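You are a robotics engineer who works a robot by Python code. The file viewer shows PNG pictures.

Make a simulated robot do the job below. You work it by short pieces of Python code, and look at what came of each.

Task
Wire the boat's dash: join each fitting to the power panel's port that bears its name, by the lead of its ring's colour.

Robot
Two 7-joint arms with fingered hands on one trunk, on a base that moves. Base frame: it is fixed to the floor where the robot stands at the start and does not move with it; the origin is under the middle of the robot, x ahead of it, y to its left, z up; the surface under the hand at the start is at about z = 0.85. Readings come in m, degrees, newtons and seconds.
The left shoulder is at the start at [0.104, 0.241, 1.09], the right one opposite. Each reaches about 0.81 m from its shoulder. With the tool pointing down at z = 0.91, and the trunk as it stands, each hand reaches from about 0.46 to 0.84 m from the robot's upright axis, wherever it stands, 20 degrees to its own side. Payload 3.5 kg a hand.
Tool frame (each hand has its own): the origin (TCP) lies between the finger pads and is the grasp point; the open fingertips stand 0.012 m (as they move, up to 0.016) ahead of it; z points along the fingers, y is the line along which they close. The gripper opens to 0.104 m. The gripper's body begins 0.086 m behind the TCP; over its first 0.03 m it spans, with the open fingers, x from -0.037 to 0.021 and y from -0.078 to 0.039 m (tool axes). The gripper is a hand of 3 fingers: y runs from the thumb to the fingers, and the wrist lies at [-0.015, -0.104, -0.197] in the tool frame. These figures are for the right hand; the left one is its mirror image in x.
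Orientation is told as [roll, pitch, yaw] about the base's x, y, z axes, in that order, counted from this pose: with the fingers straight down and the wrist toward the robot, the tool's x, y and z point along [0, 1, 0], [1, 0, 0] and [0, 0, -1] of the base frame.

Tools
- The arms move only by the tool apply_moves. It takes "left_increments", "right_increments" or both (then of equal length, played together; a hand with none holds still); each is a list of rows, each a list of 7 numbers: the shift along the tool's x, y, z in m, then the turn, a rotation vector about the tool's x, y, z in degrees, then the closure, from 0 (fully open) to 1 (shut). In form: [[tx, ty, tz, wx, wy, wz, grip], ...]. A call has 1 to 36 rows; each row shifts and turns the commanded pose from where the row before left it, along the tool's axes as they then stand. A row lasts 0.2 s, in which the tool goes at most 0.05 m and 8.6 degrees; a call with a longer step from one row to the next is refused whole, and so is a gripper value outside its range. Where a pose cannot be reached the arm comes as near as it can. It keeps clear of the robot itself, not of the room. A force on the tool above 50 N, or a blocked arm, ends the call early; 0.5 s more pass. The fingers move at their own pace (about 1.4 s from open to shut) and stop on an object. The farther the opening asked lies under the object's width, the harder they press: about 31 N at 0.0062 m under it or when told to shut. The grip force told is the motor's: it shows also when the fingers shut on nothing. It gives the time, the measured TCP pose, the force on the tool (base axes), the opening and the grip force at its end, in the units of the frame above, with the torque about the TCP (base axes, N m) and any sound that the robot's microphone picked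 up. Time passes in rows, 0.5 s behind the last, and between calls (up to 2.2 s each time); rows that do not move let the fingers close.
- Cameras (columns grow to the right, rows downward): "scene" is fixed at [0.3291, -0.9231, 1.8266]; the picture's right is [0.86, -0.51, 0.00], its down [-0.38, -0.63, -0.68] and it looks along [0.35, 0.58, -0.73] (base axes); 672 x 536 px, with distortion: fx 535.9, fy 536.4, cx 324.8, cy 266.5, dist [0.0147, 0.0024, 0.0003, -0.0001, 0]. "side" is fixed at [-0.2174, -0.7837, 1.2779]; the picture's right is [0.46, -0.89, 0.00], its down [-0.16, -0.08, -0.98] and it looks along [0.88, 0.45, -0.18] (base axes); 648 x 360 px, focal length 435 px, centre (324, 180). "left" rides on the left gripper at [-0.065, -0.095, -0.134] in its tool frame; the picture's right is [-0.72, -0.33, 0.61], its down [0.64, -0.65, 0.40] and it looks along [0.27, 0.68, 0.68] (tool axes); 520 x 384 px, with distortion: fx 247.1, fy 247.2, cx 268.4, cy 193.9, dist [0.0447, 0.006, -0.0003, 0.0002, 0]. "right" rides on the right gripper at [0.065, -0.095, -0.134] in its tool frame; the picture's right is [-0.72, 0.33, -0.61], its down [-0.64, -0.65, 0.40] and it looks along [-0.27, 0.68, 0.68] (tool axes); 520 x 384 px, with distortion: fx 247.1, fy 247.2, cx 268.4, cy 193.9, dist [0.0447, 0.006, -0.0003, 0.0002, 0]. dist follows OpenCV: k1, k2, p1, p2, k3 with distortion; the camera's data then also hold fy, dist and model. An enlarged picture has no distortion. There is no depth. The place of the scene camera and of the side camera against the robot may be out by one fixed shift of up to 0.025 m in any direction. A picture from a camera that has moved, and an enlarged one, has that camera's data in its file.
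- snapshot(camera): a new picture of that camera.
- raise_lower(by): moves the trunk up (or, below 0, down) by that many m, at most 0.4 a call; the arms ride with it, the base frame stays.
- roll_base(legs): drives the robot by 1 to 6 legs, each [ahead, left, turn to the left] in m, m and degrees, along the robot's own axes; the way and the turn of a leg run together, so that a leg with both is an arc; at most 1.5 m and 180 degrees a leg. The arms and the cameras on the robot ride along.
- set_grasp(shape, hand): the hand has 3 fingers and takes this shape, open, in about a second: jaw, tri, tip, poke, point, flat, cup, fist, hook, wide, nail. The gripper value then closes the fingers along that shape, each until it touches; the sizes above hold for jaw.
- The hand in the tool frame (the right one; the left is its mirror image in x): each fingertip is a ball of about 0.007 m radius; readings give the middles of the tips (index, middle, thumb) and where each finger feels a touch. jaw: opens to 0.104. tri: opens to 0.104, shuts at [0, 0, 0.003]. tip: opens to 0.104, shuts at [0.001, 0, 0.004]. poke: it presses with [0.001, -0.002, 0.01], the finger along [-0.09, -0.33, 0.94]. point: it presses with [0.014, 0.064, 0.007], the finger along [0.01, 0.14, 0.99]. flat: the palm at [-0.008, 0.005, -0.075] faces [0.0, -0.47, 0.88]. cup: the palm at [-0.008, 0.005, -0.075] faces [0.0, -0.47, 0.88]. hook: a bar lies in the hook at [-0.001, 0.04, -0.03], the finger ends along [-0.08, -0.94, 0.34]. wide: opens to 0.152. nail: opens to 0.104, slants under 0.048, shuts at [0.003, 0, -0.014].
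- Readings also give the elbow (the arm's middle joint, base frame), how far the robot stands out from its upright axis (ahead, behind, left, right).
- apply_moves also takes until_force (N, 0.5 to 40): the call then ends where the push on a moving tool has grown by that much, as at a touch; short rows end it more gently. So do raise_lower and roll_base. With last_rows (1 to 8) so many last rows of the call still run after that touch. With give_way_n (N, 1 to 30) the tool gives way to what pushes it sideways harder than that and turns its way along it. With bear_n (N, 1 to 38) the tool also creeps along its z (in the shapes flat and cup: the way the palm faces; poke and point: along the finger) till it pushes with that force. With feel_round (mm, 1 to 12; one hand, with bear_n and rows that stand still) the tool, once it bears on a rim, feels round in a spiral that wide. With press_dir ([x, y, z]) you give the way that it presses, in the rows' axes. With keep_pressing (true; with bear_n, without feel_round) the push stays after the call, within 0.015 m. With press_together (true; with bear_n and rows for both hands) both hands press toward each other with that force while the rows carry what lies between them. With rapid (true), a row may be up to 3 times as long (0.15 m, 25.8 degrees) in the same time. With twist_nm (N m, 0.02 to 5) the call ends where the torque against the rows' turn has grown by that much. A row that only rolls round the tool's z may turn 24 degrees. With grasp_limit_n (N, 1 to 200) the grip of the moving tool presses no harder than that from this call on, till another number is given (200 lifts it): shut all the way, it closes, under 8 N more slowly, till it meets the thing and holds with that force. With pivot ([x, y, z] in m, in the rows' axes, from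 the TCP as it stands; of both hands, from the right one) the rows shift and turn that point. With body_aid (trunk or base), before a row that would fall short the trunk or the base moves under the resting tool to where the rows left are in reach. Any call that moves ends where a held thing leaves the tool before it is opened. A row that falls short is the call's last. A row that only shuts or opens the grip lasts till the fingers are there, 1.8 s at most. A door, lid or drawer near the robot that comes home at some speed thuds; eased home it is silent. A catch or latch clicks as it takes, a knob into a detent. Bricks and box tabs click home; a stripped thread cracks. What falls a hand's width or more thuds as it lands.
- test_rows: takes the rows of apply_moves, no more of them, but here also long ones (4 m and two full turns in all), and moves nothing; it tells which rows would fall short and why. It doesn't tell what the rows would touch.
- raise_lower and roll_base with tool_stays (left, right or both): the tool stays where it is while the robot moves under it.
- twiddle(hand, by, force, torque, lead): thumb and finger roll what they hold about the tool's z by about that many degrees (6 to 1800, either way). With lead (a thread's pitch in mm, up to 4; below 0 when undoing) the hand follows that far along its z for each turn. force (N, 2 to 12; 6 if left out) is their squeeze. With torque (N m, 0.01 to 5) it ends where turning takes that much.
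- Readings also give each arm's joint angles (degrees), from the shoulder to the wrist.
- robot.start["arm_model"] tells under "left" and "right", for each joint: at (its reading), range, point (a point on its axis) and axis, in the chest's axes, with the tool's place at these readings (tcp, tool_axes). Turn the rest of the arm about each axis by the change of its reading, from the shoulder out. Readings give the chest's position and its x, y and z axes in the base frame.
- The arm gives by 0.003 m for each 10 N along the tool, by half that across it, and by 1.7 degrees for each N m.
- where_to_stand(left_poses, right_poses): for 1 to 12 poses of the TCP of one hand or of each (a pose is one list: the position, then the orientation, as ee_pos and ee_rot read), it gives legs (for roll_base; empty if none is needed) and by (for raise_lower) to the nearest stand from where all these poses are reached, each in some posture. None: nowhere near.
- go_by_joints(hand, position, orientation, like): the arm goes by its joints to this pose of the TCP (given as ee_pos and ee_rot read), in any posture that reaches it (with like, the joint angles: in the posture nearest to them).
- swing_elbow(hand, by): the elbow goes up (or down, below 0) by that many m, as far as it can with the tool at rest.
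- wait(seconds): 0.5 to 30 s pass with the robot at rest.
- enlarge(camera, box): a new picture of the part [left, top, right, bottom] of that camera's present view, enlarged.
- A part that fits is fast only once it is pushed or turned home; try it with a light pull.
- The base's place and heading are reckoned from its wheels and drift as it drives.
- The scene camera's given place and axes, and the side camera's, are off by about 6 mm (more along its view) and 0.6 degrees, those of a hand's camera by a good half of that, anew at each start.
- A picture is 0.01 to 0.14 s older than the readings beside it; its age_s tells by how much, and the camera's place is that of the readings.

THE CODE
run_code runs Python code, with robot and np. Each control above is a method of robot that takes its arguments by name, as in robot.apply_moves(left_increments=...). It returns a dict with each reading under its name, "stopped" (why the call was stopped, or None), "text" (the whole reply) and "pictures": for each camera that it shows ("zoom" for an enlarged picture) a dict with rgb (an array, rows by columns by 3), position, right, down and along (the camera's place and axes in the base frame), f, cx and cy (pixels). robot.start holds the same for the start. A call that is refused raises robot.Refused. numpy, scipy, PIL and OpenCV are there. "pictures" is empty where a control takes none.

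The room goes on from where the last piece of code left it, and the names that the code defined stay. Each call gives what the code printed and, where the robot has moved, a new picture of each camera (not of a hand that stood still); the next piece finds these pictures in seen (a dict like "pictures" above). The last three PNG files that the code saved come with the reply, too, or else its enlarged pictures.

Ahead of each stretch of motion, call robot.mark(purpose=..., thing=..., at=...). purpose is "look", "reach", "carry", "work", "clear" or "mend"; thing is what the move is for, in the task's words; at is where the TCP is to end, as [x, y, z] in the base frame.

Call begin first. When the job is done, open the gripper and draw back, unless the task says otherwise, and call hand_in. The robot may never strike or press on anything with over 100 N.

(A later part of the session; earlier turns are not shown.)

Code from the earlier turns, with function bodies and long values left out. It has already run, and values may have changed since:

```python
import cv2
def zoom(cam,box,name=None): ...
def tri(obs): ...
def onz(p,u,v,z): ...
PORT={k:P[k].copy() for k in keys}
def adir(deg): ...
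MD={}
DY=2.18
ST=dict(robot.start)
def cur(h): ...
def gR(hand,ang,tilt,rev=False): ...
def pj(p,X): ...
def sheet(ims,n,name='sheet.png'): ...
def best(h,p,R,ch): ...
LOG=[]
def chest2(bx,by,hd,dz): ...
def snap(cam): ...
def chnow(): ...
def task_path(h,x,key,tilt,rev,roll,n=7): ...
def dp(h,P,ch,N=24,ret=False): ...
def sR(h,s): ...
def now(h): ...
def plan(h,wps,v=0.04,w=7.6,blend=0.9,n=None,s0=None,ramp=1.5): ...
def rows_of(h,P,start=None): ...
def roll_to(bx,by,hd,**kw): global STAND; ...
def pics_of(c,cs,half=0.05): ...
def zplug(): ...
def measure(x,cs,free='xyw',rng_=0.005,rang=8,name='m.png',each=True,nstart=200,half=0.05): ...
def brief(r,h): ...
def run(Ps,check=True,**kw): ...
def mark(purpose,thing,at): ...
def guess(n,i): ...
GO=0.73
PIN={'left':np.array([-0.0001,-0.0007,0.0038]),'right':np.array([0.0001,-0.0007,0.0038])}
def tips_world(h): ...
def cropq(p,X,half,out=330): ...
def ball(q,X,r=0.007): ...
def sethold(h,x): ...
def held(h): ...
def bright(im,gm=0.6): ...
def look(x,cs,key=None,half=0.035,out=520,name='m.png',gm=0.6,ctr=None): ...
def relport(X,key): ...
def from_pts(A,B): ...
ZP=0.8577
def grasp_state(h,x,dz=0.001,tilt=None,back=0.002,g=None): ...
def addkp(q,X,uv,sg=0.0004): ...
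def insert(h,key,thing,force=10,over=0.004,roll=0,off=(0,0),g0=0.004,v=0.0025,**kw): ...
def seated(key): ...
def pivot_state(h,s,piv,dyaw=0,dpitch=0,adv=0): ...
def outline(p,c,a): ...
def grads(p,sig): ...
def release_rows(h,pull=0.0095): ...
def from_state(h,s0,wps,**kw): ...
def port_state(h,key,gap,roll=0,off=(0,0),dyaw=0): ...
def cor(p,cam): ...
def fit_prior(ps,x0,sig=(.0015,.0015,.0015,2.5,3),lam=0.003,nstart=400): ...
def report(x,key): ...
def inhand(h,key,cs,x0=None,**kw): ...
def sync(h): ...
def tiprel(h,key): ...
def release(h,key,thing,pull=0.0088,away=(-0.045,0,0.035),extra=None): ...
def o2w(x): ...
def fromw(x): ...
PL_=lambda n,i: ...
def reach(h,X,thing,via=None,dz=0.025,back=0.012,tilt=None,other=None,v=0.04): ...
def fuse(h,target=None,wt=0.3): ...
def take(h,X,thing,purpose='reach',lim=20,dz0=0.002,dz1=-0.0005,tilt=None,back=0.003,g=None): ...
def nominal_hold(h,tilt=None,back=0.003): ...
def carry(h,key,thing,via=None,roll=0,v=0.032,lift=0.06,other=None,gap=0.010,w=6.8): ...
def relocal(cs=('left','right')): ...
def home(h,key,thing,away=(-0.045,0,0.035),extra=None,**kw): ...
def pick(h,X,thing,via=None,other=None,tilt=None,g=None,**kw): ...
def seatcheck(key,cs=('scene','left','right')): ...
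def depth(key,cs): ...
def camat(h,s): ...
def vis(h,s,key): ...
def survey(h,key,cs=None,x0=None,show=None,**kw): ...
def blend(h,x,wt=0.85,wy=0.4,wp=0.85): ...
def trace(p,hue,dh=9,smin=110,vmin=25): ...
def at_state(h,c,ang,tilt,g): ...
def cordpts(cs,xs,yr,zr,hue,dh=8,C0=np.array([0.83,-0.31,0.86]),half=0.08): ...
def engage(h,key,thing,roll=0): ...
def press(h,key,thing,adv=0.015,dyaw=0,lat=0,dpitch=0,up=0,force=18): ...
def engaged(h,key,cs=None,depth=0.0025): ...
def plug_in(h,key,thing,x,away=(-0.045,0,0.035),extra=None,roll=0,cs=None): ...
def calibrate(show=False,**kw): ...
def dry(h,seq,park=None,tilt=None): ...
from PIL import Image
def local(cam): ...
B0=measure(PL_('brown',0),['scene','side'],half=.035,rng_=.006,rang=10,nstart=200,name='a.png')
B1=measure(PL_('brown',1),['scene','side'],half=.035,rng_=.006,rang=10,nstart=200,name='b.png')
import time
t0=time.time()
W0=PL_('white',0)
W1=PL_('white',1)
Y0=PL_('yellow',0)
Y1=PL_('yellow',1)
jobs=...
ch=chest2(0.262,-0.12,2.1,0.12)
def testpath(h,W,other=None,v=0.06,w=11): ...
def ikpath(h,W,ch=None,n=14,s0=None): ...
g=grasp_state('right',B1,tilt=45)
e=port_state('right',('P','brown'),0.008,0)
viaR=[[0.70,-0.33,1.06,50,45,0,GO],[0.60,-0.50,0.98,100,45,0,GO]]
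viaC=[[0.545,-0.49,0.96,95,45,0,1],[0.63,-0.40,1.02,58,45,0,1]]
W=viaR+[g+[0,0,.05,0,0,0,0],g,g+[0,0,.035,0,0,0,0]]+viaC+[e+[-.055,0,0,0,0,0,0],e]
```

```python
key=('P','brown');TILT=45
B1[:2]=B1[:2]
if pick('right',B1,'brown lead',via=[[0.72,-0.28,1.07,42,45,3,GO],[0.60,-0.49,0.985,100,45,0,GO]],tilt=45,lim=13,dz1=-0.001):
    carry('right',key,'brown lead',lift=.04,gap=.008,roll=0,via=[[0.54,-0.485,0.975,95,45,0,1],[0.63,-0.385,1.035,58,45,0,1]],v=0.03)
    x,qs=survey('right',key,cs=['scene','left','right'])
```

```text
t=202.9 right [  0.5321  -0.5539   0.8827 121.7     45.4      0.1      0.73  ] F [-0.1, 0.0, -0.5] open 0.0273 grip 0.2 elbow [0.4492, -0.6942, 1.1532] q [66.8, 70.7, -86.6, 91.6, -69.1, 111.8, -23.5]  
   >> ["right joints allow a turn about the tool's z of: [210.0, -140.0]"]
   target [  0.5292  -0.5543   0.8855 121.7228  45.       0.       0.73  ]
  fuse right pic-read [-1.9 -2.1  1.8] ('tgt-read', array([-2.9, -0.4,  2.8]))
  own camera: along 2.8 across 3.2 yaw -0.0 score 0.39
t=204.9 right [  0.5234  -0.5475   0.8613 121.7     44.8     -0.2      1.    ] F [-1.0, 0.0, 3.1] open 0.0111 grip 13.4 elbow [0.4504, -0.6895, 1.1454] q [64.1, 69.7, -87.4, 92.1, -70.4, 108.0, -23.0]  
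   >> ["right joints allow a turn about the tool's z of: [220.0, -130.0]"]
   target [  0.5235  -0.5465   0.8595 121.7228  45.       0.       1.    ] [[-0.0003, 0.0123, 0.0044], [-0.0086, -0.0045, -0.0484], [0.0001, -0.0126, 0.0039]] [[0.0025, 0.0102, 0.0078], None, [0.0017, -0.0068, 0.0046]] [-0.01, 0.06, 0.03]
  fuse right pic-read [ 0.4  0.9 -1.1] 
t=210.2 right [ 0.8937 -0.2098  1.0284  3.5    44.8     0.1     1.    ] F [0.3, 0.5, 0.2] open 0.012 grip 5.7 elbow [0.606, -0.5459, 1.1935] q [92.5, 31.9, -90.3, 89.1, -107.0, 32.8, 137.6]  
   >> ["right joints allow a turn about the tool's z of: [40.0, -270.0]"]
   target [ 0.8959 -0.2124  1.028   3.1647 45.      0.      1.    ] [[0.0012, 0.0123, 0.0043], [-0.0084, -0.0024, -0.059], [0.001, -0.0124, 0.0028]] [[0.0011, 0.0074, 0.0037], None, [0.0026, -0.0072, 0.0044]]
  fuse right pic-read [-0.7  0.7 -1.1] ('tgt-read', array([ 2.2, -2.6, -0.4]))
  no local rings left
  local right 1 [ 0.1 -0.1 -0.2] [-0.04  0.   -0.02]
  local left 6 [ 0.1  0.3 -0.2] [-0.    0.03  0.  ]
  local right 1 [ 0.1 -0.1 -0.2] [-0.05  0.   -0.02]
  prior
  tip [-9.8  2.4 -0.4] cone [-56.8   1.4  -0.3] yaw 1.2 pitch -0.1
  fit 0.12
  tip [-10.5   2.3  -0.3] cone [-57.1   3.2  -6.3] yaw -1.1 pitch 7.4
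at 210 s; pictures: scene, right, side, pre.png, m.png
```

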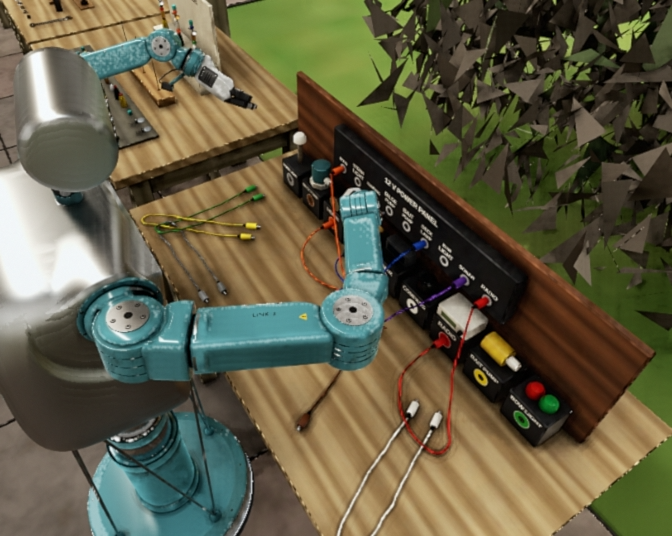

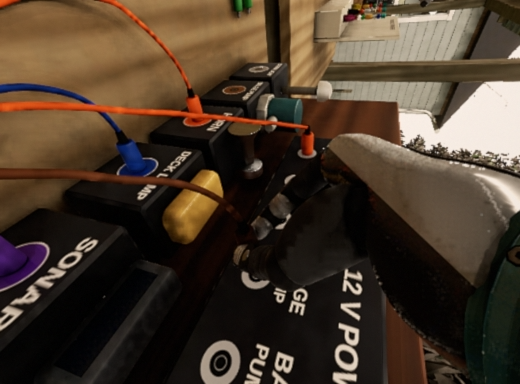

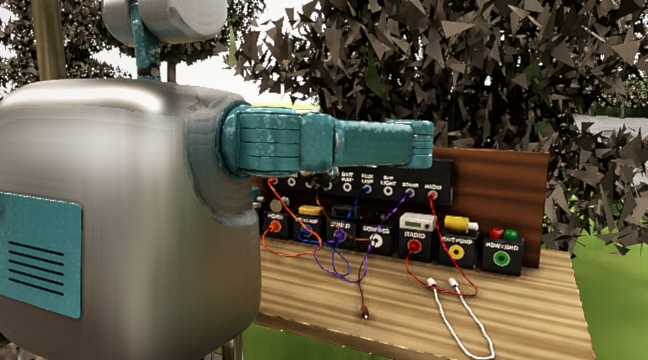

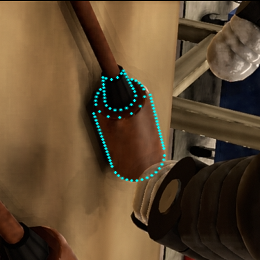

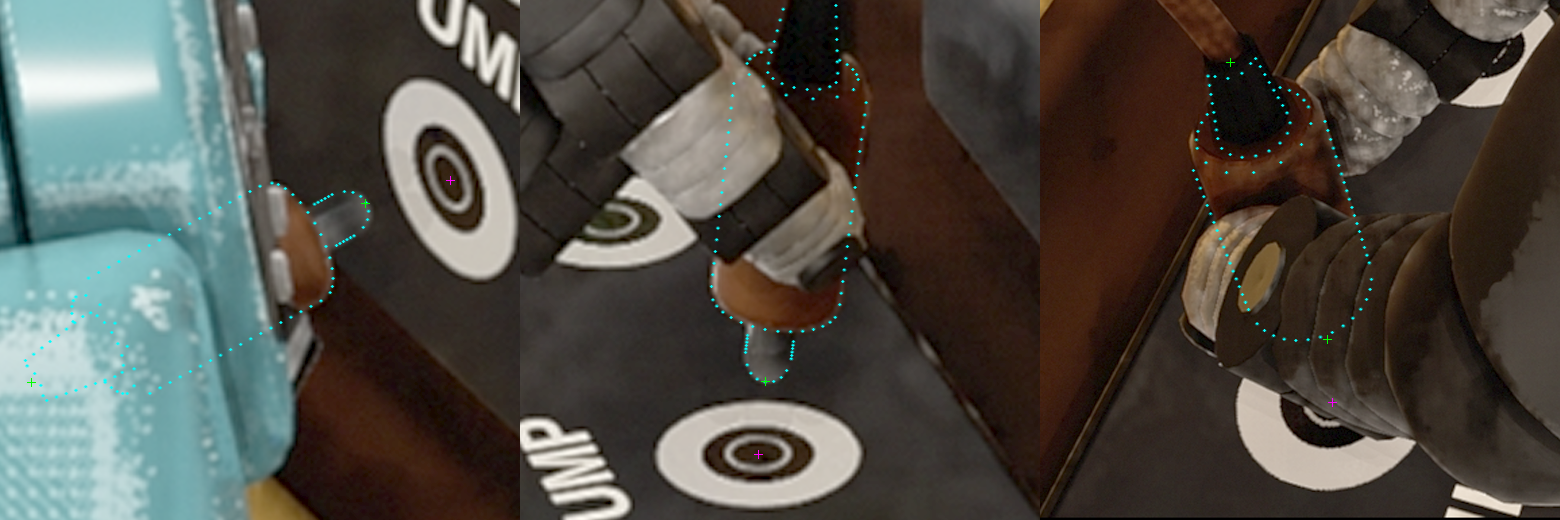

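```python
b=snap('scene');c=onz(b,303,422,ZP);print(c)
B0=measure(np.r_[c,-165,0],['scene','side'],half=.035,rng_=.008,rang=25,nstart=400,name='b.png')
z1=zoom('scene',[260,300,480,476]);Image.fromarray(z1['rgb']).save('a.png')
z2=zoom('side',[260,160,480,330]);Image.fromarray(z2['rgb']).save('c.png')
```

```text
[ 0.5512 -0.4866  0.8577]
   scene [   0.5537   -0.4852    0.8577 -149.9105    0.    ] 0.44
   side [   0.5519   -0.4857    0.8577 -149.9466    0.    ] 0.34
  all ['scene', 'side'] [   0.5537   -0.4852    0.8577 -149.9961    0.    ] 0.36
at 210 s; pictures: b.png, a.png, c.png
```

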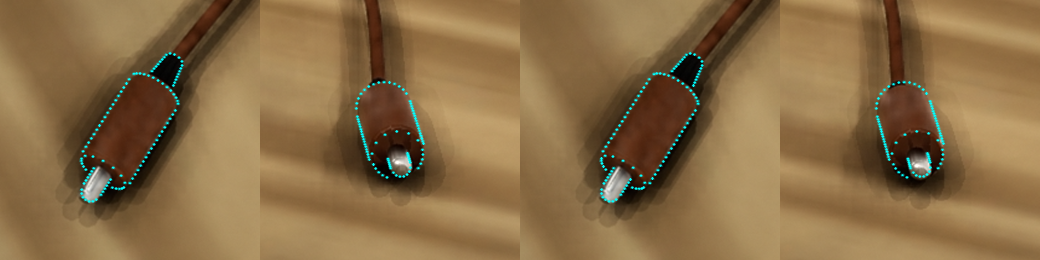

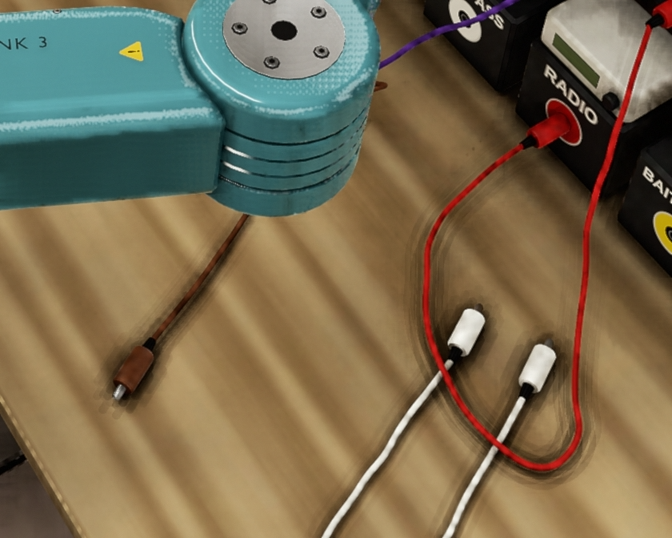

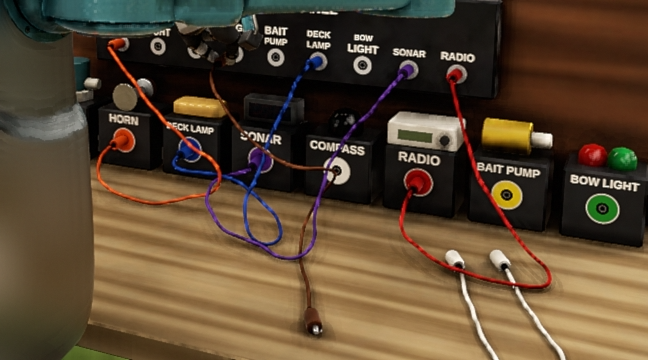

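```python
kF=('F','brown')
for by in(-0.05,-0.12,-0.182,-0.3):
    ch=chest2(0.259,by,2.1,0.12)
    for t in(10,20,30,45):
        s=np.r_[PORT[kF]-adir(DY)*0.016,DY,t,15,1]
        print(by,t,'pick',best('right',B0[:3],gR('right',B0[3],t),ch),'| F',best('right',s[:3],sR('right',s),ch))
```

```text
-0.05 10 pick   6 q[-46 106   5 138  34 -84 136] el[ 0.43 -0.57  1.24] cl0.41 | F  24 q[ 80   2 -89  39 128 -44 -80] el[ 0.62 -0.26  1.12] cl0.39
-0.05 20 pick  10 q[-52 133   3 134  51 -73 147] el[ 0.53 -0.5   1.29] cl0.41 | F  32 q[ 78   9 -89  57 112 -30 -69] el[ 0.62 -0.3   1.11] cl0.41
-0.05 30 pick  10 q[  94   70 -127  128   48 -104  120] el[ 0.46 -0.56  1.19] cl0.42 | F  36 q[ 76  13 -90  68  88 -19 -51] el[ 0.61 -0.32  1.1 ] cl0.42
-0.05 45 pick   7 q[  96   57 -134  118   60 -107  117] el[ 0.52 -0.52  1.19] cl0.44 | F  38 q[ 70  16 -89  77  23 -16  -2] el[ 0.6  -0.33  1.08] cl0.41
-0.12 10 pick   2 q[-61 132  16 142  45 -84 161] el[ 0.54 -0.57  1.26] cl0.35 | F none
-0.12 20 pick   7 q[  97   61 -133  136   50 -103  140] el[ 0.51 -0.6   1.19] cl0.36 | F  17 q[ 79  -6 -92  40 120 -30 -75] el[ 0.61 -0.29  1.12] cl0.36
-0.12 30 pick   9 q[  97   54 -132  129   60 -105  136] el[ 0.54 -0.58  1.19] cl0.37 | F  22 q[ 76   0 -91  54  89 -19 -52] el[ 0.61 -0.32  1.11] cl0.38
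-0.12 45 pick   7 q[  96   43 -134  118   73 -107  129] el[ 0.57 -0.54  1.19] cl0.39 | F  25 q[ 71   3 -90  65  21 -16   2] el[ 0.6  -0.33  1.08] cl0.38
-0.182 10 pick   2 q[ 104   44 -142  141   53  -97  165] el[ 0.57 -0.61  1.22] cl0.31 | F none
-0.182 20 pick   9 q[ 100   43 -135  135   63 -101  155] el[ 0.57 -0.6   1.2 ] cl0.32 | F none
-0.182 30 pick  13 q[  99   38 -134  128   72 -102  148] el[ 0.59 -0.58  1.2 ] cl0.34 | F   6 q[ 76 -17 -91  31 108 -20 -72] el[ 0.59 -0.3   1.11] cl0.32
-0.182 45 pick  11 q[  98   29 -135  115   84 -103  136] el[ 0.61 -0.54  1.2 ] cl0.36 | F  11 q[ 70 -11 -89  47  28 -13  -7] el[ 0.59 -0.32  1.08] cl0.33
-0.3 10 pick  11 q[ 102   14 -133  132 -105   93    0] el[ 0.63 -0.58  1.22] cl0.25 | F none
-0.3 20 pick  17 q[  99   15 -129  125  -98   97  -12] el[ 0.63 -0.58  1.21] cl0.27 | F none
-0.3 30 pick  17 q[  99   12 -129  117  -90   98  -23] el[ 0.63 -0.57  1.2 ] cl0.30 | F none
-0.3 45 pick  13 q[  97    6 -132  103  101 -101  141] el[ 0.63 -0.54  1.19] cl0.33 | F none
at 210 s; pictures: none, as the robot has not moved
```

```python
fuse('right');x,qs=survey('right',key,cs=['scene','left','right'],x0=x,sig=(.001,.001,.001,3,3))
ok=plug_in('right',key,'brown lead',x,away=(-0.06,-0.01,0.05),roll=0,cs=['scene','left','right']);print(ok)
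if ok: relocal();depth(key,['scene','left','right']);seatcheck(key)
```

```text
fuse right pic-read [-1.   1.2 -0.6] 
  local left 6 [ 0.1  0.3 -0.2] [-0.    0.03  0.  ]
  local right 1 [ 0.1 -0.1 -0.2] [-0.05  0.   -0.02]
  prior
  tip [-10.5   2.3  -0.3] cone [-57.1   3.2  -6.3] yaw -1.1 pitch 7.4
  fit 0.17
  tip [-10.9   1.9  -0.2] cone [-57.4   4.2  -6.6] yaw -2.8 pitch 7.9
  tip [-10.8   2.1  -0.3] cone [-57.5   2.4  -5.7] yaw -0.4 pitch 6.7
t=212.7 right [ 0.9075 -0.212   1.0305  4.3    38.1    -0.1     1.    ] F [-3.9, 0.1, 0.4] open 0.0116 grip 12.3 elbow [0.614, -0.5279, 1.1963] q [93.1, 28.1, -87.3, 78.3, -90.2, 39.2, 123.3]  
   >> ["right joints allow a turn about the tool's z of: [10.0, -90.0]"]
tip rel. port [ 2.5 -0.4 -0.6] [[0.0012, 0.0123, 0.0043], [-0.0074, -0.0019, -0.0586], [0.0009, -0.0123, 0.0024]] [-0.04, 0.02, -0.01]
  local left 6 [ 0.   0.2 -0.2] [0.01 0.04 0.01]
  local right 1 [-0.1 -0.8 -0.6] [-0.04  0.05 -0.06]
  prior
  tip [ 2.4 -0.  -0. ] cone [-44.6  -0.   -0. ] yaw -0.0 pitch 0.0
  fit 0.15
  tip [ 2.   0.3 -0.4] cone [-45.   -1.7  -0.4] yaw 2.5 pitch 0.0
t=213.9 right [ 0.915  -0.2111  1.031   4.1    38.2    -0.1     1.    ] F [-0.1, 0.2, 0.0] open 0.0 grip 9.4 elbow [0.6142, -0.5232, 1.1946] q [92.8, 27.2, -86.9, 76.4, -89.4, 39.3, 121.7] STOP stopped in row 4 (right hand): the held thing left the tool; the commanded pose is now the measured one
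   >> ["right joints allow a turn about the tool's z of: [10.0, -80.0]", 'stopped in row 4 (right hand): the held thing left the tool; the commanded pose is now the measured one']
[-0.03, -0.02, -0.02] [[0.0016, 0.0072, 0.0058], [-0.0093, -0.0032, -0.0483], [-0.0007, -0.0072, 0.003]]
NO SNAP
False
at 214 s; pictures: scene, right, side, m.png
```

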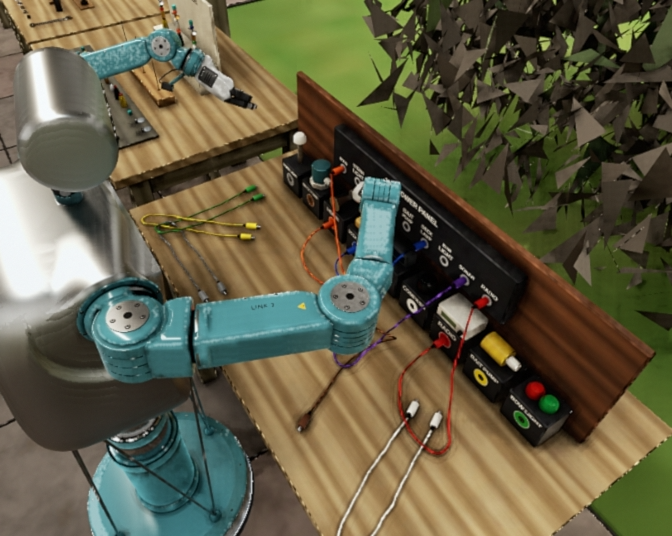

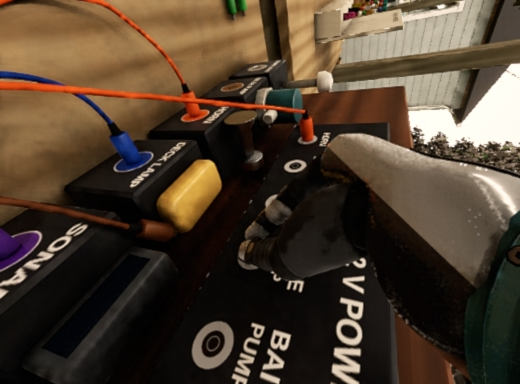

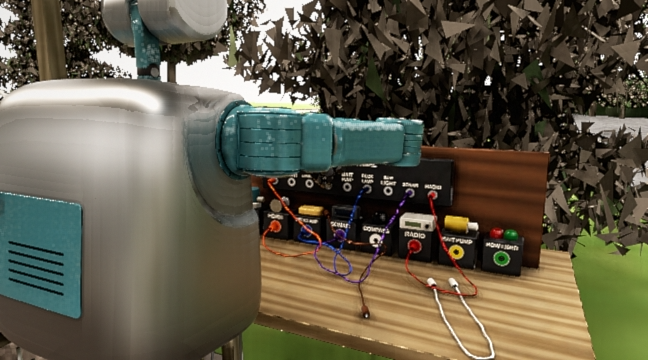

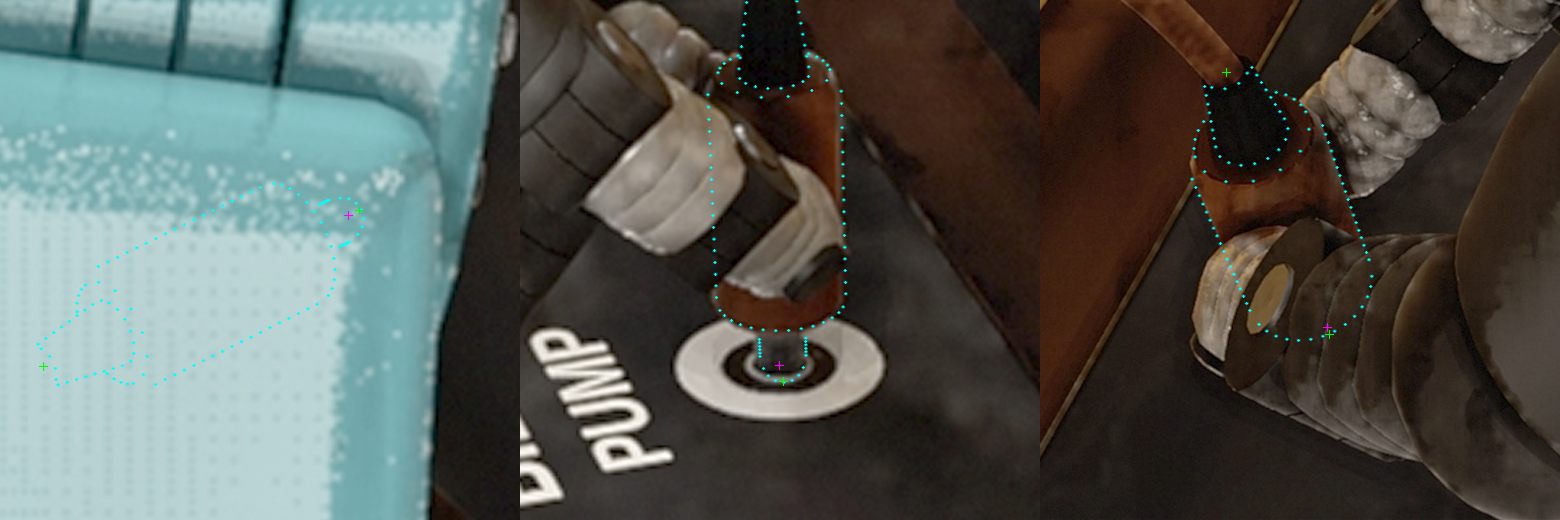

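```python
z1=zoom('right',[40,150,240,300]);Image.fromarray(bright(z1['rgb'],0.55)).save('a.png')
z2=zoom('side',[290,190,420,300]);Image.fromarray(bright(z2['rgb'],0.7)).save('b.png')
b=snap('left');uv=pj(b,np.array([0.88,-0.24,0.91]));print(uv)
z3=zoom('left',[uv[0]-45,max(0,uv[1]-34),uv[0]+45,max(0,uv[1]-34)+68]);Image.fromarray(bright(z3['rgb'],0.6)).save('c.png')
for r in LOG:
    for h in('left','right'):
        if h+'_fingertips' in r and r.get(h+'_grip_force',0)>2:
            ft=np.array(r[h+'_fingertips'])*1e3;t=r.get(h+'_touch')
            print('%.0f'%r['time'],h[0],'z%.4f'%r[h+'_ee_pos'][2],'F',r[h+'_wrist_force'],'g%.0f'%r[h+'_grip_force'],'gap%.1f'%(ft[0,1]-ft[2,1]),'I',ft[0].round(1),'T',ft[2].round(1),'' if t is None else [None if u is None else (np.array(u)*1e3).round(1).tolist() for u in(t[0],t[2])],'SNAP' if 'snap' in r['text'] else '', 'LOST' if r['stopped'] and 'left the tool' in r['stopped'] else '')
```

```text
[306.8418  78.4377]
21 l z0.8626 F [0.2, 1.5, 0.5] g15 gap23.7 I [-1.7 11.7  2. ] T [  0.  -12.    1.4] [[-1.6, 8.3, 3.5], [-2.0, -7.2, 2.6]]  
25 l z0.8972 F [0.6, 0.0, -0.8] g14 gap22.5 I [-3.9 11.4  2.5] T [ -0.1 -11.1   1.9] [[-2.6, 7.5, 4.0], [-1.4, -5.7, 4.6]]  
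36 l z0.8600 F [-1.1, -0.7, 1.8] g21 gap24.7 I [-0.9 11.5  3.9] T [  0.6 -13.2   2.9] [[-1.1, 8.5, 5.2], [0.6, -7.7, 3.2]]  
38 l z0.8954 F [0.4, -0.1, -0.7] g9 gap24.8 I [-1.2 10.9  4.3] T [  0.3 -13.9   3.6] [[-0.3, 6.6, 3.8], [0.0, -8.5, 2.3]]  
41 l z0.8938 F [-0.4, -0.8, 0.2] g18 gap24.0 I [-1.2 10.9  4.3] T [ -0.2 -13.1   1.5] [[-0.7, 6.8, 3.5], [-1.5, -8.3, 2.8]]  
42 l z0.8952 F [-13.9, -0.7, 0.5] g20 gap23.2 I [-2.  10.1  4.1] T [ -2.4 -13.1   3.1] [[-1.0, 6.3, 4.1], [-2.3, -7.1, 2.4]]  
44 l z0.8951 F [-8.8, -0.8, 0.7] g20 gap24.0 I [-0.3 10.7  3.3] T [ -2.3 -13.3   1.4] [[-1.4, 7.6, 4.4], [-1.7, -8.2, 2.7]]  
45 l z0.8965 F [-18.5, -0.5, 0.9] g20 gap22.7 I [-0.3 10.7  3.3] T [ -2.3 -12.    2.4] [[-1.3, 7.0, 3.6], [-2.3, -7.9, 2.7]] SNAP 
52 l z0.8619 F [0.5, -2.3, 6.7] g20 gap23.4 I [-3.5 12.8  2.8] T [  0.1 -10.6   1.9] [[-2.8, 9.9, 4.8], [-0.8, -6.1, 1.2]]  
56 l z1.0284 F [0.2, -0.1, -0.9] g9 gap24.6 I [-1.2 12.8  3.5] T [  0.1 -11.8   2.4] [[-0.4, 8.3, 2.7], [-0.1, -6.4, 3.0]]  
58 l z1.0283 F [-5.4, -0.4, -0.6] g20 gap23.7 I [-0.3 11.5  3.1] T [ -1.9 -12.2   1.7] [[-0.5, 8.3, 3.0], [-0.7, -7.0, 3.8]]  
59 l z1.0295 F [-14.5, -0.5, 0.3] g20 gap20.9 I [-0.1 10.1  3.3] T [ -3.9 -10.8   2.2] [[-1.9, 7.6, 3.3], [-3.7, -7.5, 1.6]] SNAP 
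69 r z0.8601 F [0.3, -0.2, 3.6] g14 gap25.1 I [ 0.9 12.8  2. ] T [ -1.  -12.3   2.3] [[1.0, 9.6, 5.4], [-0.1, -6.8, 1.6]]  
73 r z1.0277 F [-0.1, -0.3, -0.1] g9 gap24.3 I [ 0.7 11.9  3.8] T [  0.2 -12.4   2.9] [[-0.8, 8.5, 3.9], [1.0, -7.2, 3.1]]  
75 r z1.0293 F [-3.7, 0.0, 0.1] g18 gap23.2 I [ 1.3 12.1  3.2] T [  0.7 -11.1   2.4] [[1.1, 8.0, 2.5], [1.5, -7.1, 1.3]]  
77 r z1.0288 F [-16.0, 2.2, 0.8] g20 gap23.7 I [ 1.3 12.1  3.2] T [  3.7 -11.6   1.8] [[1.1, 8.6, 2.8], [2.3, -7.5, 1.9]] SNAP 
85 r z0.8603 F [-1.0, -0.4, 0.4] g20 gap23.4 I [1.2 9.9 2.6] T [  0.6 -13.5   3.4] [[-1.0, 6.4, 3.5], [0.4, -8.3, 3.4]]  
87 r z0.8968 F [0.6, 0.3, -0.5] g19 gap23.4 I [1.2 9.9 2.6] T [  0.6 -13.5   3.4] [[1.3, 6.2, 3.5], [0.3, -7.3, 3.5]]  
89 r z0.8955 F [-6.4, -0.3, -0.2] g20 gap23.5 I [1.2 9.9 2.6] T [  0.8 -13.6   3.6] [[1.1, 6.3, 2.7], [0.6, -7.6, 2.9]]  
90 r z0.8962 F [-16.3, 1.2, 2.4] g20 gap22.9 I [1.2 9.9 2.6] T [  2.4 -13.    3. ] [[1.0, 7.0, 3.5], [1.8, -9.1, 2.7]] SNAP 
98 l z0.8599 F [-0.4, -0.6, 1.1] g9 gap24.0 I [-1.2 10.9  2.6] T [  0.4 -13.1   2.1] [[-1.4, 7.9, 4.5], [0.1, -7.9, 2.0]]  
100 l z0.8968 F [0.0, -0.4, -0.5] g9 gap25.0 I [-0.9 11.9  3. ] T [  0.4 -13.1   2.1] [[-0.7, 7.5, 2.9], [-0.2, -8.2, 1.5]]  
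102 l z0.8952 F [-2.3, 0.7, 0.7] g19 gap24.8 I [-1.5 11.4  2.4] T [ -1.1 -13.4   1.5] [[-1.4, 6.6, 3.0], [-0.6, -8.2, 1.4]]  
104 l z0.8944 F [-14.2, 1.0, 2.3] g20 gap20.1 I [-3.7 10.   3.6] T [ -5.3 -10.1   1.6] [[-3.4, 9.4, 2.9], [-5.9, -6.0, 1.8]]  
105 l z0.8984 F [-12.2, -0.1, 1.5] g20 gap19.9 I [-1.   9.8  3.5] T [ -5.3 -10.1   1.6] [[-0.8, 9.3, 3.0], [-4.8, -5.1, 2.7]] SNAP 
113 l z0.8616 F [0.8, 1.5, 2.3] g20 gap23.6 I [-1.9 11.1  2.9] T [ -0.1 -12.5   2. ] [[-1.8, 8.3, 4.1], [-1.0, -6.8, 2.9]]  
117 l z1.0282 F [-0.4, 1.0, -0.2] g10 gap23.2 I [-2.1 11.   3.7] T [  0.5 -12.2   2.6] [[-2.6, 6.3, 4.4], [-2.2, -7.1, 3.6]]  
124 l z0.8667 F [-0.6, -0.6, 1.1] g7 gap11.7 I [-2.   2.2  3.5] T [-0.9 -9.5  5.1]   
129 l z0.8731 F [-0.4, -0.3, 0.0] g12 gap7.4 I [-3.1  0.7  2.6] T [ 1.4 -6.7  3.4]   
138 l z0.8637 F [0.4, 0.1, 0.0] g12 gap15.0 I [-2.4  6.8  5.7] T [ 0.1 -8.2  3.9]   
140 l z0.8861 F [1.1, -0.1, -0.1] g6 gap14.7 I [-2.4  5.7  4.4] T [ 0.  -9.   4.7]   
152 r z0.8600 F [-0.9, 0.2, 4.6] g10 gap28.3 I [ 0.5 13.3  4.8] T [ -0.1 -15.    3.2] [[2.3, 12.5, 10.5], [0.2, -8.3, 4.0]]  
154 r z1.0264 F [-0.2, 0.6, 0.1] g7 gap26.5 I [ 1.2 11.5  4.2] T [ -0.1 -15.    3.2] [[1.3, 6.8, 4.0], [1.6, -8.4, 3.1]]  
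156 r z1.0254 F [-1.7, 0.0, -0.4] g6 gap22.2 I [ 0.8 10.8  3.9] T [  1.1 -11.4   2.6] [[0.7, 7.9, 4.3], [1.1, -5.7, 2.9]]  
159 r z1.0283 F [-10.7, -0.6, 0.4] g20 gap21.5 I [ 0.8 10.8  3.9] T [  3.  -10.7   2.5] [[0.7, 9.4, 4.3], [2.3, -6.0, 2.5]] SNAP 
168 r z0.8608 F [-0.5, -0.4, 4.2] g13 gap25.1 I [ 0.7 12.4  4.3] T [  0.1 -12.7   3.4] [[2.5, 9.7, 8.3], [0.0, -6.9, 3.2]]  
173 r z0.8937 F [0.4, 0.1, -0.8] g6 gap25.6 I [ 0.2 12.5  5.3] T [  1.6 -13.1   3.8] [[0.7, 7.1, 5.6], [1.6, -8.1, 4.3]]  
177 r z0.8961 F [-2.2, 0.0, 0.7] g11 gap24.3 I [ 1.2 11.2  4. ] T [  1.6 -13.1   3.8] [[1.4, 7.1, 4.6], [1.3, -7.8, 3.7]]  
179 r z0.8987 F [-14.0, -3.6, 0.4] g20 gap22.8 I [ 2.9 10.4  4.4] T [  3.5 -12.4   1.6] [[4.3, 6.9, 3.8], [4.1, -8.1, 4.2]] SNAP 
187 r z0.8616 F [-0.2, 1.4, 2.3] g8 gap24.9 I [ 1.2 10.8  3.9] T [  0.3 -14.1   2.1] [[1.9, 8.7, 8.1], [0.0, -8.0, 2.8]]  
192 r z1.0293 F [-0.6, -0.2, -0.3] g6 gap24.9 I [ 1.2 10.8  3.9] T [  0.3 -14.1   2.1] [[1.9, 5.9, 3.8], [0.0, -7.8, 3.4]]  
194 r z1.0287 F [-3.4, 0.0, 0.6] g13 gap25.1 I [ 1.2 10.8  3.9] T [  1.  -14.3   3.3] [[1.4, 6.1, 4.0], [0.8, -8.3, 2.7]]  
196 r z1.0304 F [-15.5, -4.3, 1.6] g20 gap22.2 I [3.2 9.8 3. ] T [  3.2 -12.4   1.7] [[2.2, 5.7, 3.9], [3.5, -9.3, 2.7]] SNAP 
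205 r z0.8613 F [-1.0, 0.0, 3.1] g13 gap24.9 I [-0.3 12.3  4.4] T [  0.1 -12.6   3.9] [[2.5, 10.2, 7.8], [1.7, -6.8, 4.6]]  
210 r z1.0284 F [0.3, 0.5, 0.2] g6 gap24.7 I [ 1.2 12.3  4.3] T [  1.  -12.4   2.8] [[1.1, 7.4, 3.7], [2.6, -7.2, 4.4]]  
213 r z1.0305 F [-3.9, 0.1, 0.4] g12 gap24.6 I [ 1.2 12.3  4.3] T [  0.9 -12.3   2.4] [[0.3, 6.8, 3.5], [1.7, -6.9, 3.1]]  
214 r z1.0310 F [-0.1, 0.2, 0.0] g9 gap14.4 I [1.6 7.2 5.8] T [-0.7 -7.2  3. ]   LOST
at 214 s; pictures: a.png, b.png, c.png
```

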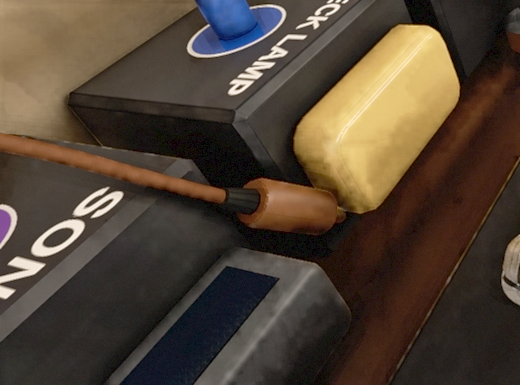

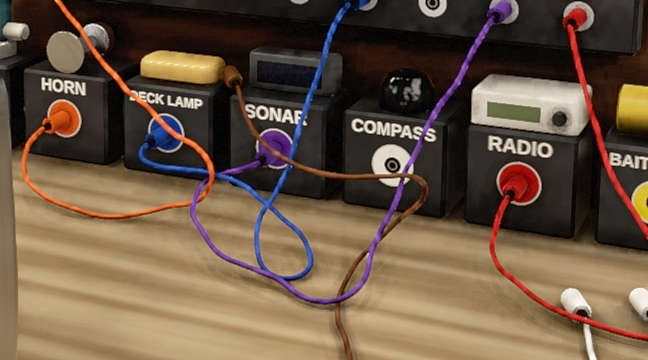

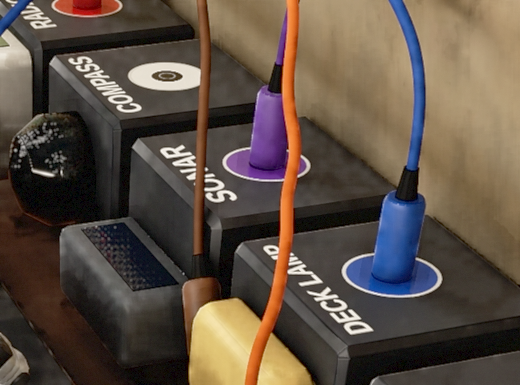

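```python
relocal()
za=cor(zoom('right',[40,150,240,300]),'right');zc=cor(zoom('left',[262,44,352,112]),'left');zb=cor(zoom('side',[290,190,420,300]),'side')
print(za['rgb'].shape,zb['rgb'].shape,zc['rgb'].shape)
Image.fromarray(bright(zc['rgb'],0.6)).save('c.png')
ce,e1=tri([(za,226,197),(zc,200,256)]);print('cone end',ce,e1)
tp,e2=tri([(za,345,215),(zb,226,70)]);print('tip',tp,e2)
print(tri([(za,226,197),(zb,239,88)]))
```

```text
local left 7 [ 0.   0.1 -0.2] [0.   0.04 0.01]
  local right 2 [ 0.3  0.8 -0.1] [-0.06 -0.01  0.03]
(385, 520, 3) (360, 648, 3) (385, 520, 3)
cone end [ 0.898  -0.2304  0.938 ] [0.00117722447356238, 0.0011772244735625253]
tip [ 0.9353 -0.2008  0.9431] [0.00021810844058157923, 0.00021810844058171077]
(array([ 0.8993, -0.2311,  0.9386]), [0.0009176933871138994, 0.0009176933871139366])
at 214 s; pictures: c.png
```

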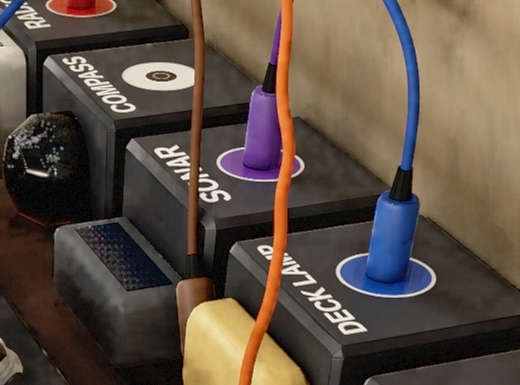

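```python
def match(pa,ua,pb,ub):
    ub=np.array(ub,float);t=np.linspace(0,len(ub)-1,300);U=np.c_[np.interp(t,range(len(ub)),ub[:,0]),np.interp(t,range(len(ub)),ub[:,1])];out=[]
    for u in ua:
        R_=[tri([(pa,*u),(pb,*v)]) for v in U];i=int(np.argmin([r[1][0] for r in R_]));out.append(R_[i][0]);print(u,R_[i][0],round(R_[i][1][0]*1e3,2),U[i].round())
    return np.array(out)
ua=[(226,197),(190,190),(150,180),(100,166),(50,153),(5,144)]
C1=match(za,ua,zc,[(194,270),(194,254),(196,200),(198,150),(200,100),(199,50),(197,0)])
C2=match(za,ua,zb,[(237,84),(239,88),(243,105),(251,125),(265,146),(290,162),(330,172)])
b=snap('scene')
for uv in[(302,250),(320,282),(335,270),(337,350),(355,366),(395,338)]: print(uv,onz(b,*uv,0.853))
ims=[]
for p in(za,zc,zb):
    im=bright(p['rgb'],0.6)
    for X in C1: cv2.drawMarker(im,tuple(int(v) for v in pj(p,X)),(0,255,0),cv2.MARKER_CROSS,9,1)
    ims.append(cv2.resize(im,(int(im.shape[1]*385/im.shape[0]),385)))
Image.fromarray(np.hstack(ims)).save('a.png')
print(PIN)
```

```text
(226, 197) [ 0.8984 -0.2307  0.9397] 0.02 [194. 260.]
(190, 190) [ 0.8903 -0.2367  0.9375] 0.08 [195. 232.]
(150, 180) [ 0.8813 -0.2426  0.9355] 0.06 [196. 202.]
(100, 166) [ 0.8712 -0.2489  0.9333] 0.06 [197. 169.]
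(50, 153) [ 0.8624 -0.2547  0.9312] 0.07 [198. 138.]
(5, 144) [ 0.8556 -0.2597  0.9294] 0.02 [199. 114.]
(226, 197) [ 0.8969 -0.2318  0.9417] 0.0 [238.  85.]
(190, 190) [ 0.8887 -0.2379  0.9399] 0.02 [239.  90.]
(150, 180) [ 0.8803 -0.2434  0.9373] 0.0 [241.  96.]
(100, 166) [ 0.8701 -0.2498  0.9355] 0.02 [242. 102.]
(50, 153) [ 0.8611 -0.2557  0.934 ] 0.03 [244. 107.]
(5, 144) [ 0.8545 -0.2607  0.9324] 0.04 [245. 111.]
(302, 250) [ 0.78   -0.0702  0.853 ]
(320, 282) [ 0.7649 -0.1873  0.853 ]
(335, 270) [ 0.8168 -0.172   0.853 ]
(337, 350) [ 0.6977 -0.3754  0.853 ]
(355, 366) [ 0.7095 -0.4291  0.853 ]
(395, 338) [ 0.8251 -0.4134  0.853 ]
{'left': array([-0.0001, -0.0007,  0.0038]), 'right': array([ 0.0001, -0.0007,  0.0038])}
at 214 s; pictures: a.png
```

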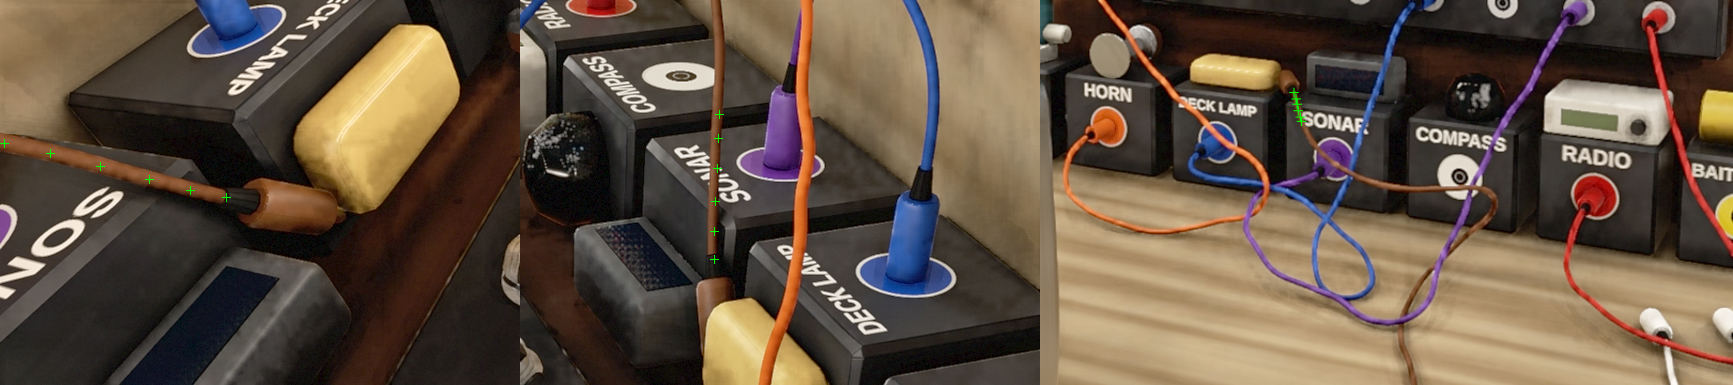

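```python
c=np.array([0.8662,-0.2523,0.9325-0.003])
gs=at_state('right',c,25,45,0.82);print(gs)
W=[[0.868,-0.228,1.012,12,42,0,0.85],gs+[-0.018,-0.008,0.028,0,0,0,0],gs]
later=[gs+[-.03,-.02,.04,0,0,0,.18],[0.76,-0.25,1.0,50,45,0,1],[0.662,-0.20,0.95,80,45,0,1],[0.654,-0.247,0.868,80,45,0,1]]
print(testpath('right',W+later));ikpath('right',W+later,n=12)
mark('mend','brown lead',gs)
r=run({'right':plan('right',W,v=0.022,blend=0.7,ramp=2.5)});fuse('right',gs)
relocal()
ims=[]
for p in pics_of(c,['left','right','side'],0.04):
    q=cropq(p,c,0.04,520);im=bright(q['rgb'],0.6)
    for X in C1: cv2.drawMarker(im,tuple(int(v) for v in pj(q,X)),(0,255,0),cv2.MARKER_CROSS,9,1)
    p_,R_=cur('right')
    for t in np.array(r['right_fingertips'])[[0,2]]: cv2.drawMarker(im,tuple(int(v) for v in pj(q,p_+R_@t)),(255,0,255),cv2.MARKER_CROSS,9,1)
    ims.append(im)
sheet(ims,3,'a.png')
```

```text
[ 0.8635 -0.2528  0.9323 25.     45.      0.      0.82  ]
every row is in reach
right 
margin 47.405975000421776
[ 0.88 -0.22  1.02  9.49 40.79 -0.03] [  79.   32.  -69.   87. -100.   47.  117.]
[ 0.86 -0.24  0.99 18.53 43.51  0.  ] [ 89.  40. -92.  91. -75.  31.  96.]
[ 0.85 -0.26  0.95 25.   45.    0.  ] [ 72.  40. -74.  85. -74.  41.  78.]
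[ 0.84 -0.27  0.96 25.   45.    0.  ] [ 73.  43. -75.  90. -74.  41.  80.]
[ 0.81 -0.27  0.98 31.59 45.    0.  ] [ 75.  46. -75.  94. -69.  45.  75.]
[ 0.79 -0.26  0.99 41.49 45.    0.  ] [ 77.  46. -75.  95. -62.  51.  67.]
[ 0.76 -0.25  1.   51.39 45.    0.  ] [ 78.  46. -76.  96. -56.  57.  59.]
[ 0.72 -0.23  0.98 61.3  45.    0.  ] [ 79.  44. -80.  96. -52.  61.  51.]
[ 0.69 -0.21  0.96 71.2  45.    0.  ] [ 80.  41. -85.  96. -49.  63.  44.]
[ 0.66 -0.2   0.94 80.   45.    0.  ] [ 80.  38. -89.  95. -48.  66.  38.]
[ 0.66 -0.23  0.9  80.   45.    0.  ] [ 73.  40. -87.  93. -52.  68.  33.]
[ 0.65 -0.25  0.87 80.   45.    0.  ] [ 76.  41. -97.  90. -46.  64.  24.]
t=216.1 right [ 0.8621 -0.2532  0.9317 25.     45.1     0.1     0.82  ] F [-0.2, 1.0, -0.3] open 0.0157 grip 0.0 elbow [0.574, -0.575, 1.1191] q [73.2, 37.8, -77.7, 80.9, -69.5, 38.7, 72.7]  
   >> ["right joints allow a turn about the tool's z of: [280.0, -210.0]"]
  fuse right pic-read [ 1.2 -0.4 -0.5] ('tgt-read', array([1.4, 0.4, 0.6]))
  local left 7 [-0.   0.2 -0.2] [0.   0.03 0.01]
  local right 1 [-0.1  0.   0.1] [ 0.01 -0.01  0.01]
at 216 s; pictures: scene, right, side, a.png
```

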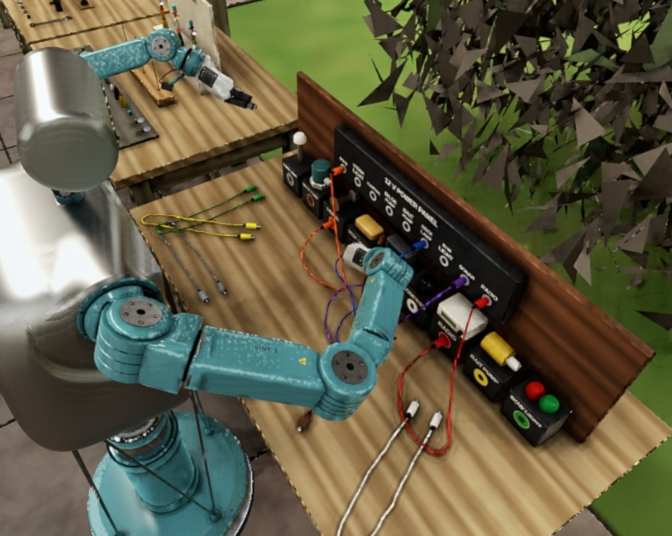

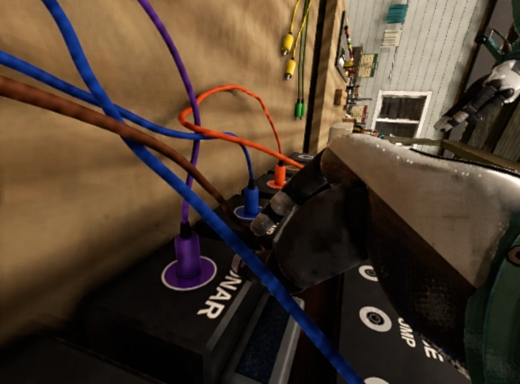

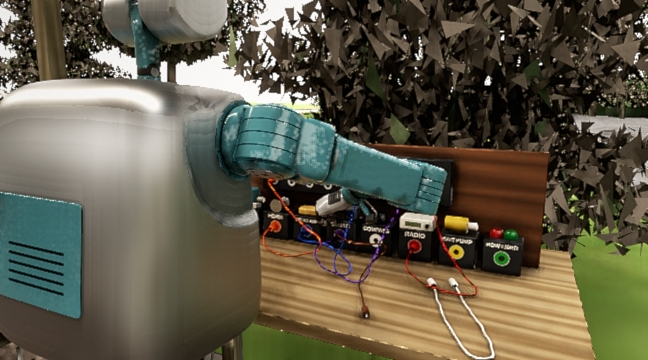

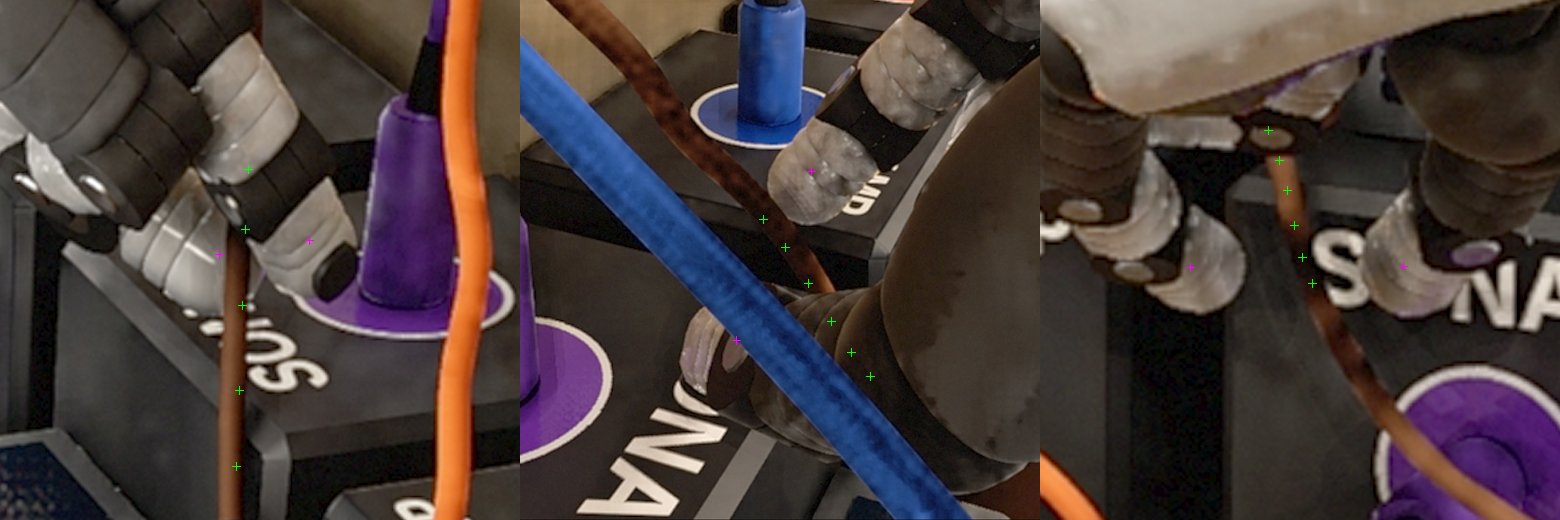

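```python
s=now('right');s[:3]=gs[:3]
a=s.copy();a[6]=1
P=[a,a]+from_state('right',a,[a+[-.02,-.014,.02,0,0,0,0],[0.80,-0.265,1.01,38,45,0,1]],v=0.02,blend=0.7,ramp=2.5)
mark('mend','brown lead',P[-1]);r=run({'right':np.array(P)},grasp_limit_n=12);print(r['right_fingertips'],r.get('right_touch'));fuse('right')
c=cur('right')[0]
ims=[]
for p in pics_of(c,['left','right','side'],0.08):
    ims.append(bright(cropq(p,c+[0.02,0.02,-0.03],0.08,520)['rgb'],0.6))
sheet(ims,3,'a.png')
```

```text
t=219.0 right [ 0.7991 -0.2636  1.0113 37.8    45.2     0.1     1.    ] F [0.6, 0.4, -0.6] open 0.0 grip 11.5 elbow [0.5541, -0.6145, 1.1457] q [78.3, 47.1, -73.7, 95.0, -62.8, 51.2, 70.8]  
   >> ["right joints allow a turn about the tool's z of: [220.0, -200.0]"]
[[0.0047, 0.0045, 0.0042], [-0.0084, -0.0024, -0.059], [0.0002, -0.0051, 0.0028]] None
  fuse right pic-read [ 2.1 -3.8 -0.9]
at 219 s; pictures: scene, right, side, a.png
```

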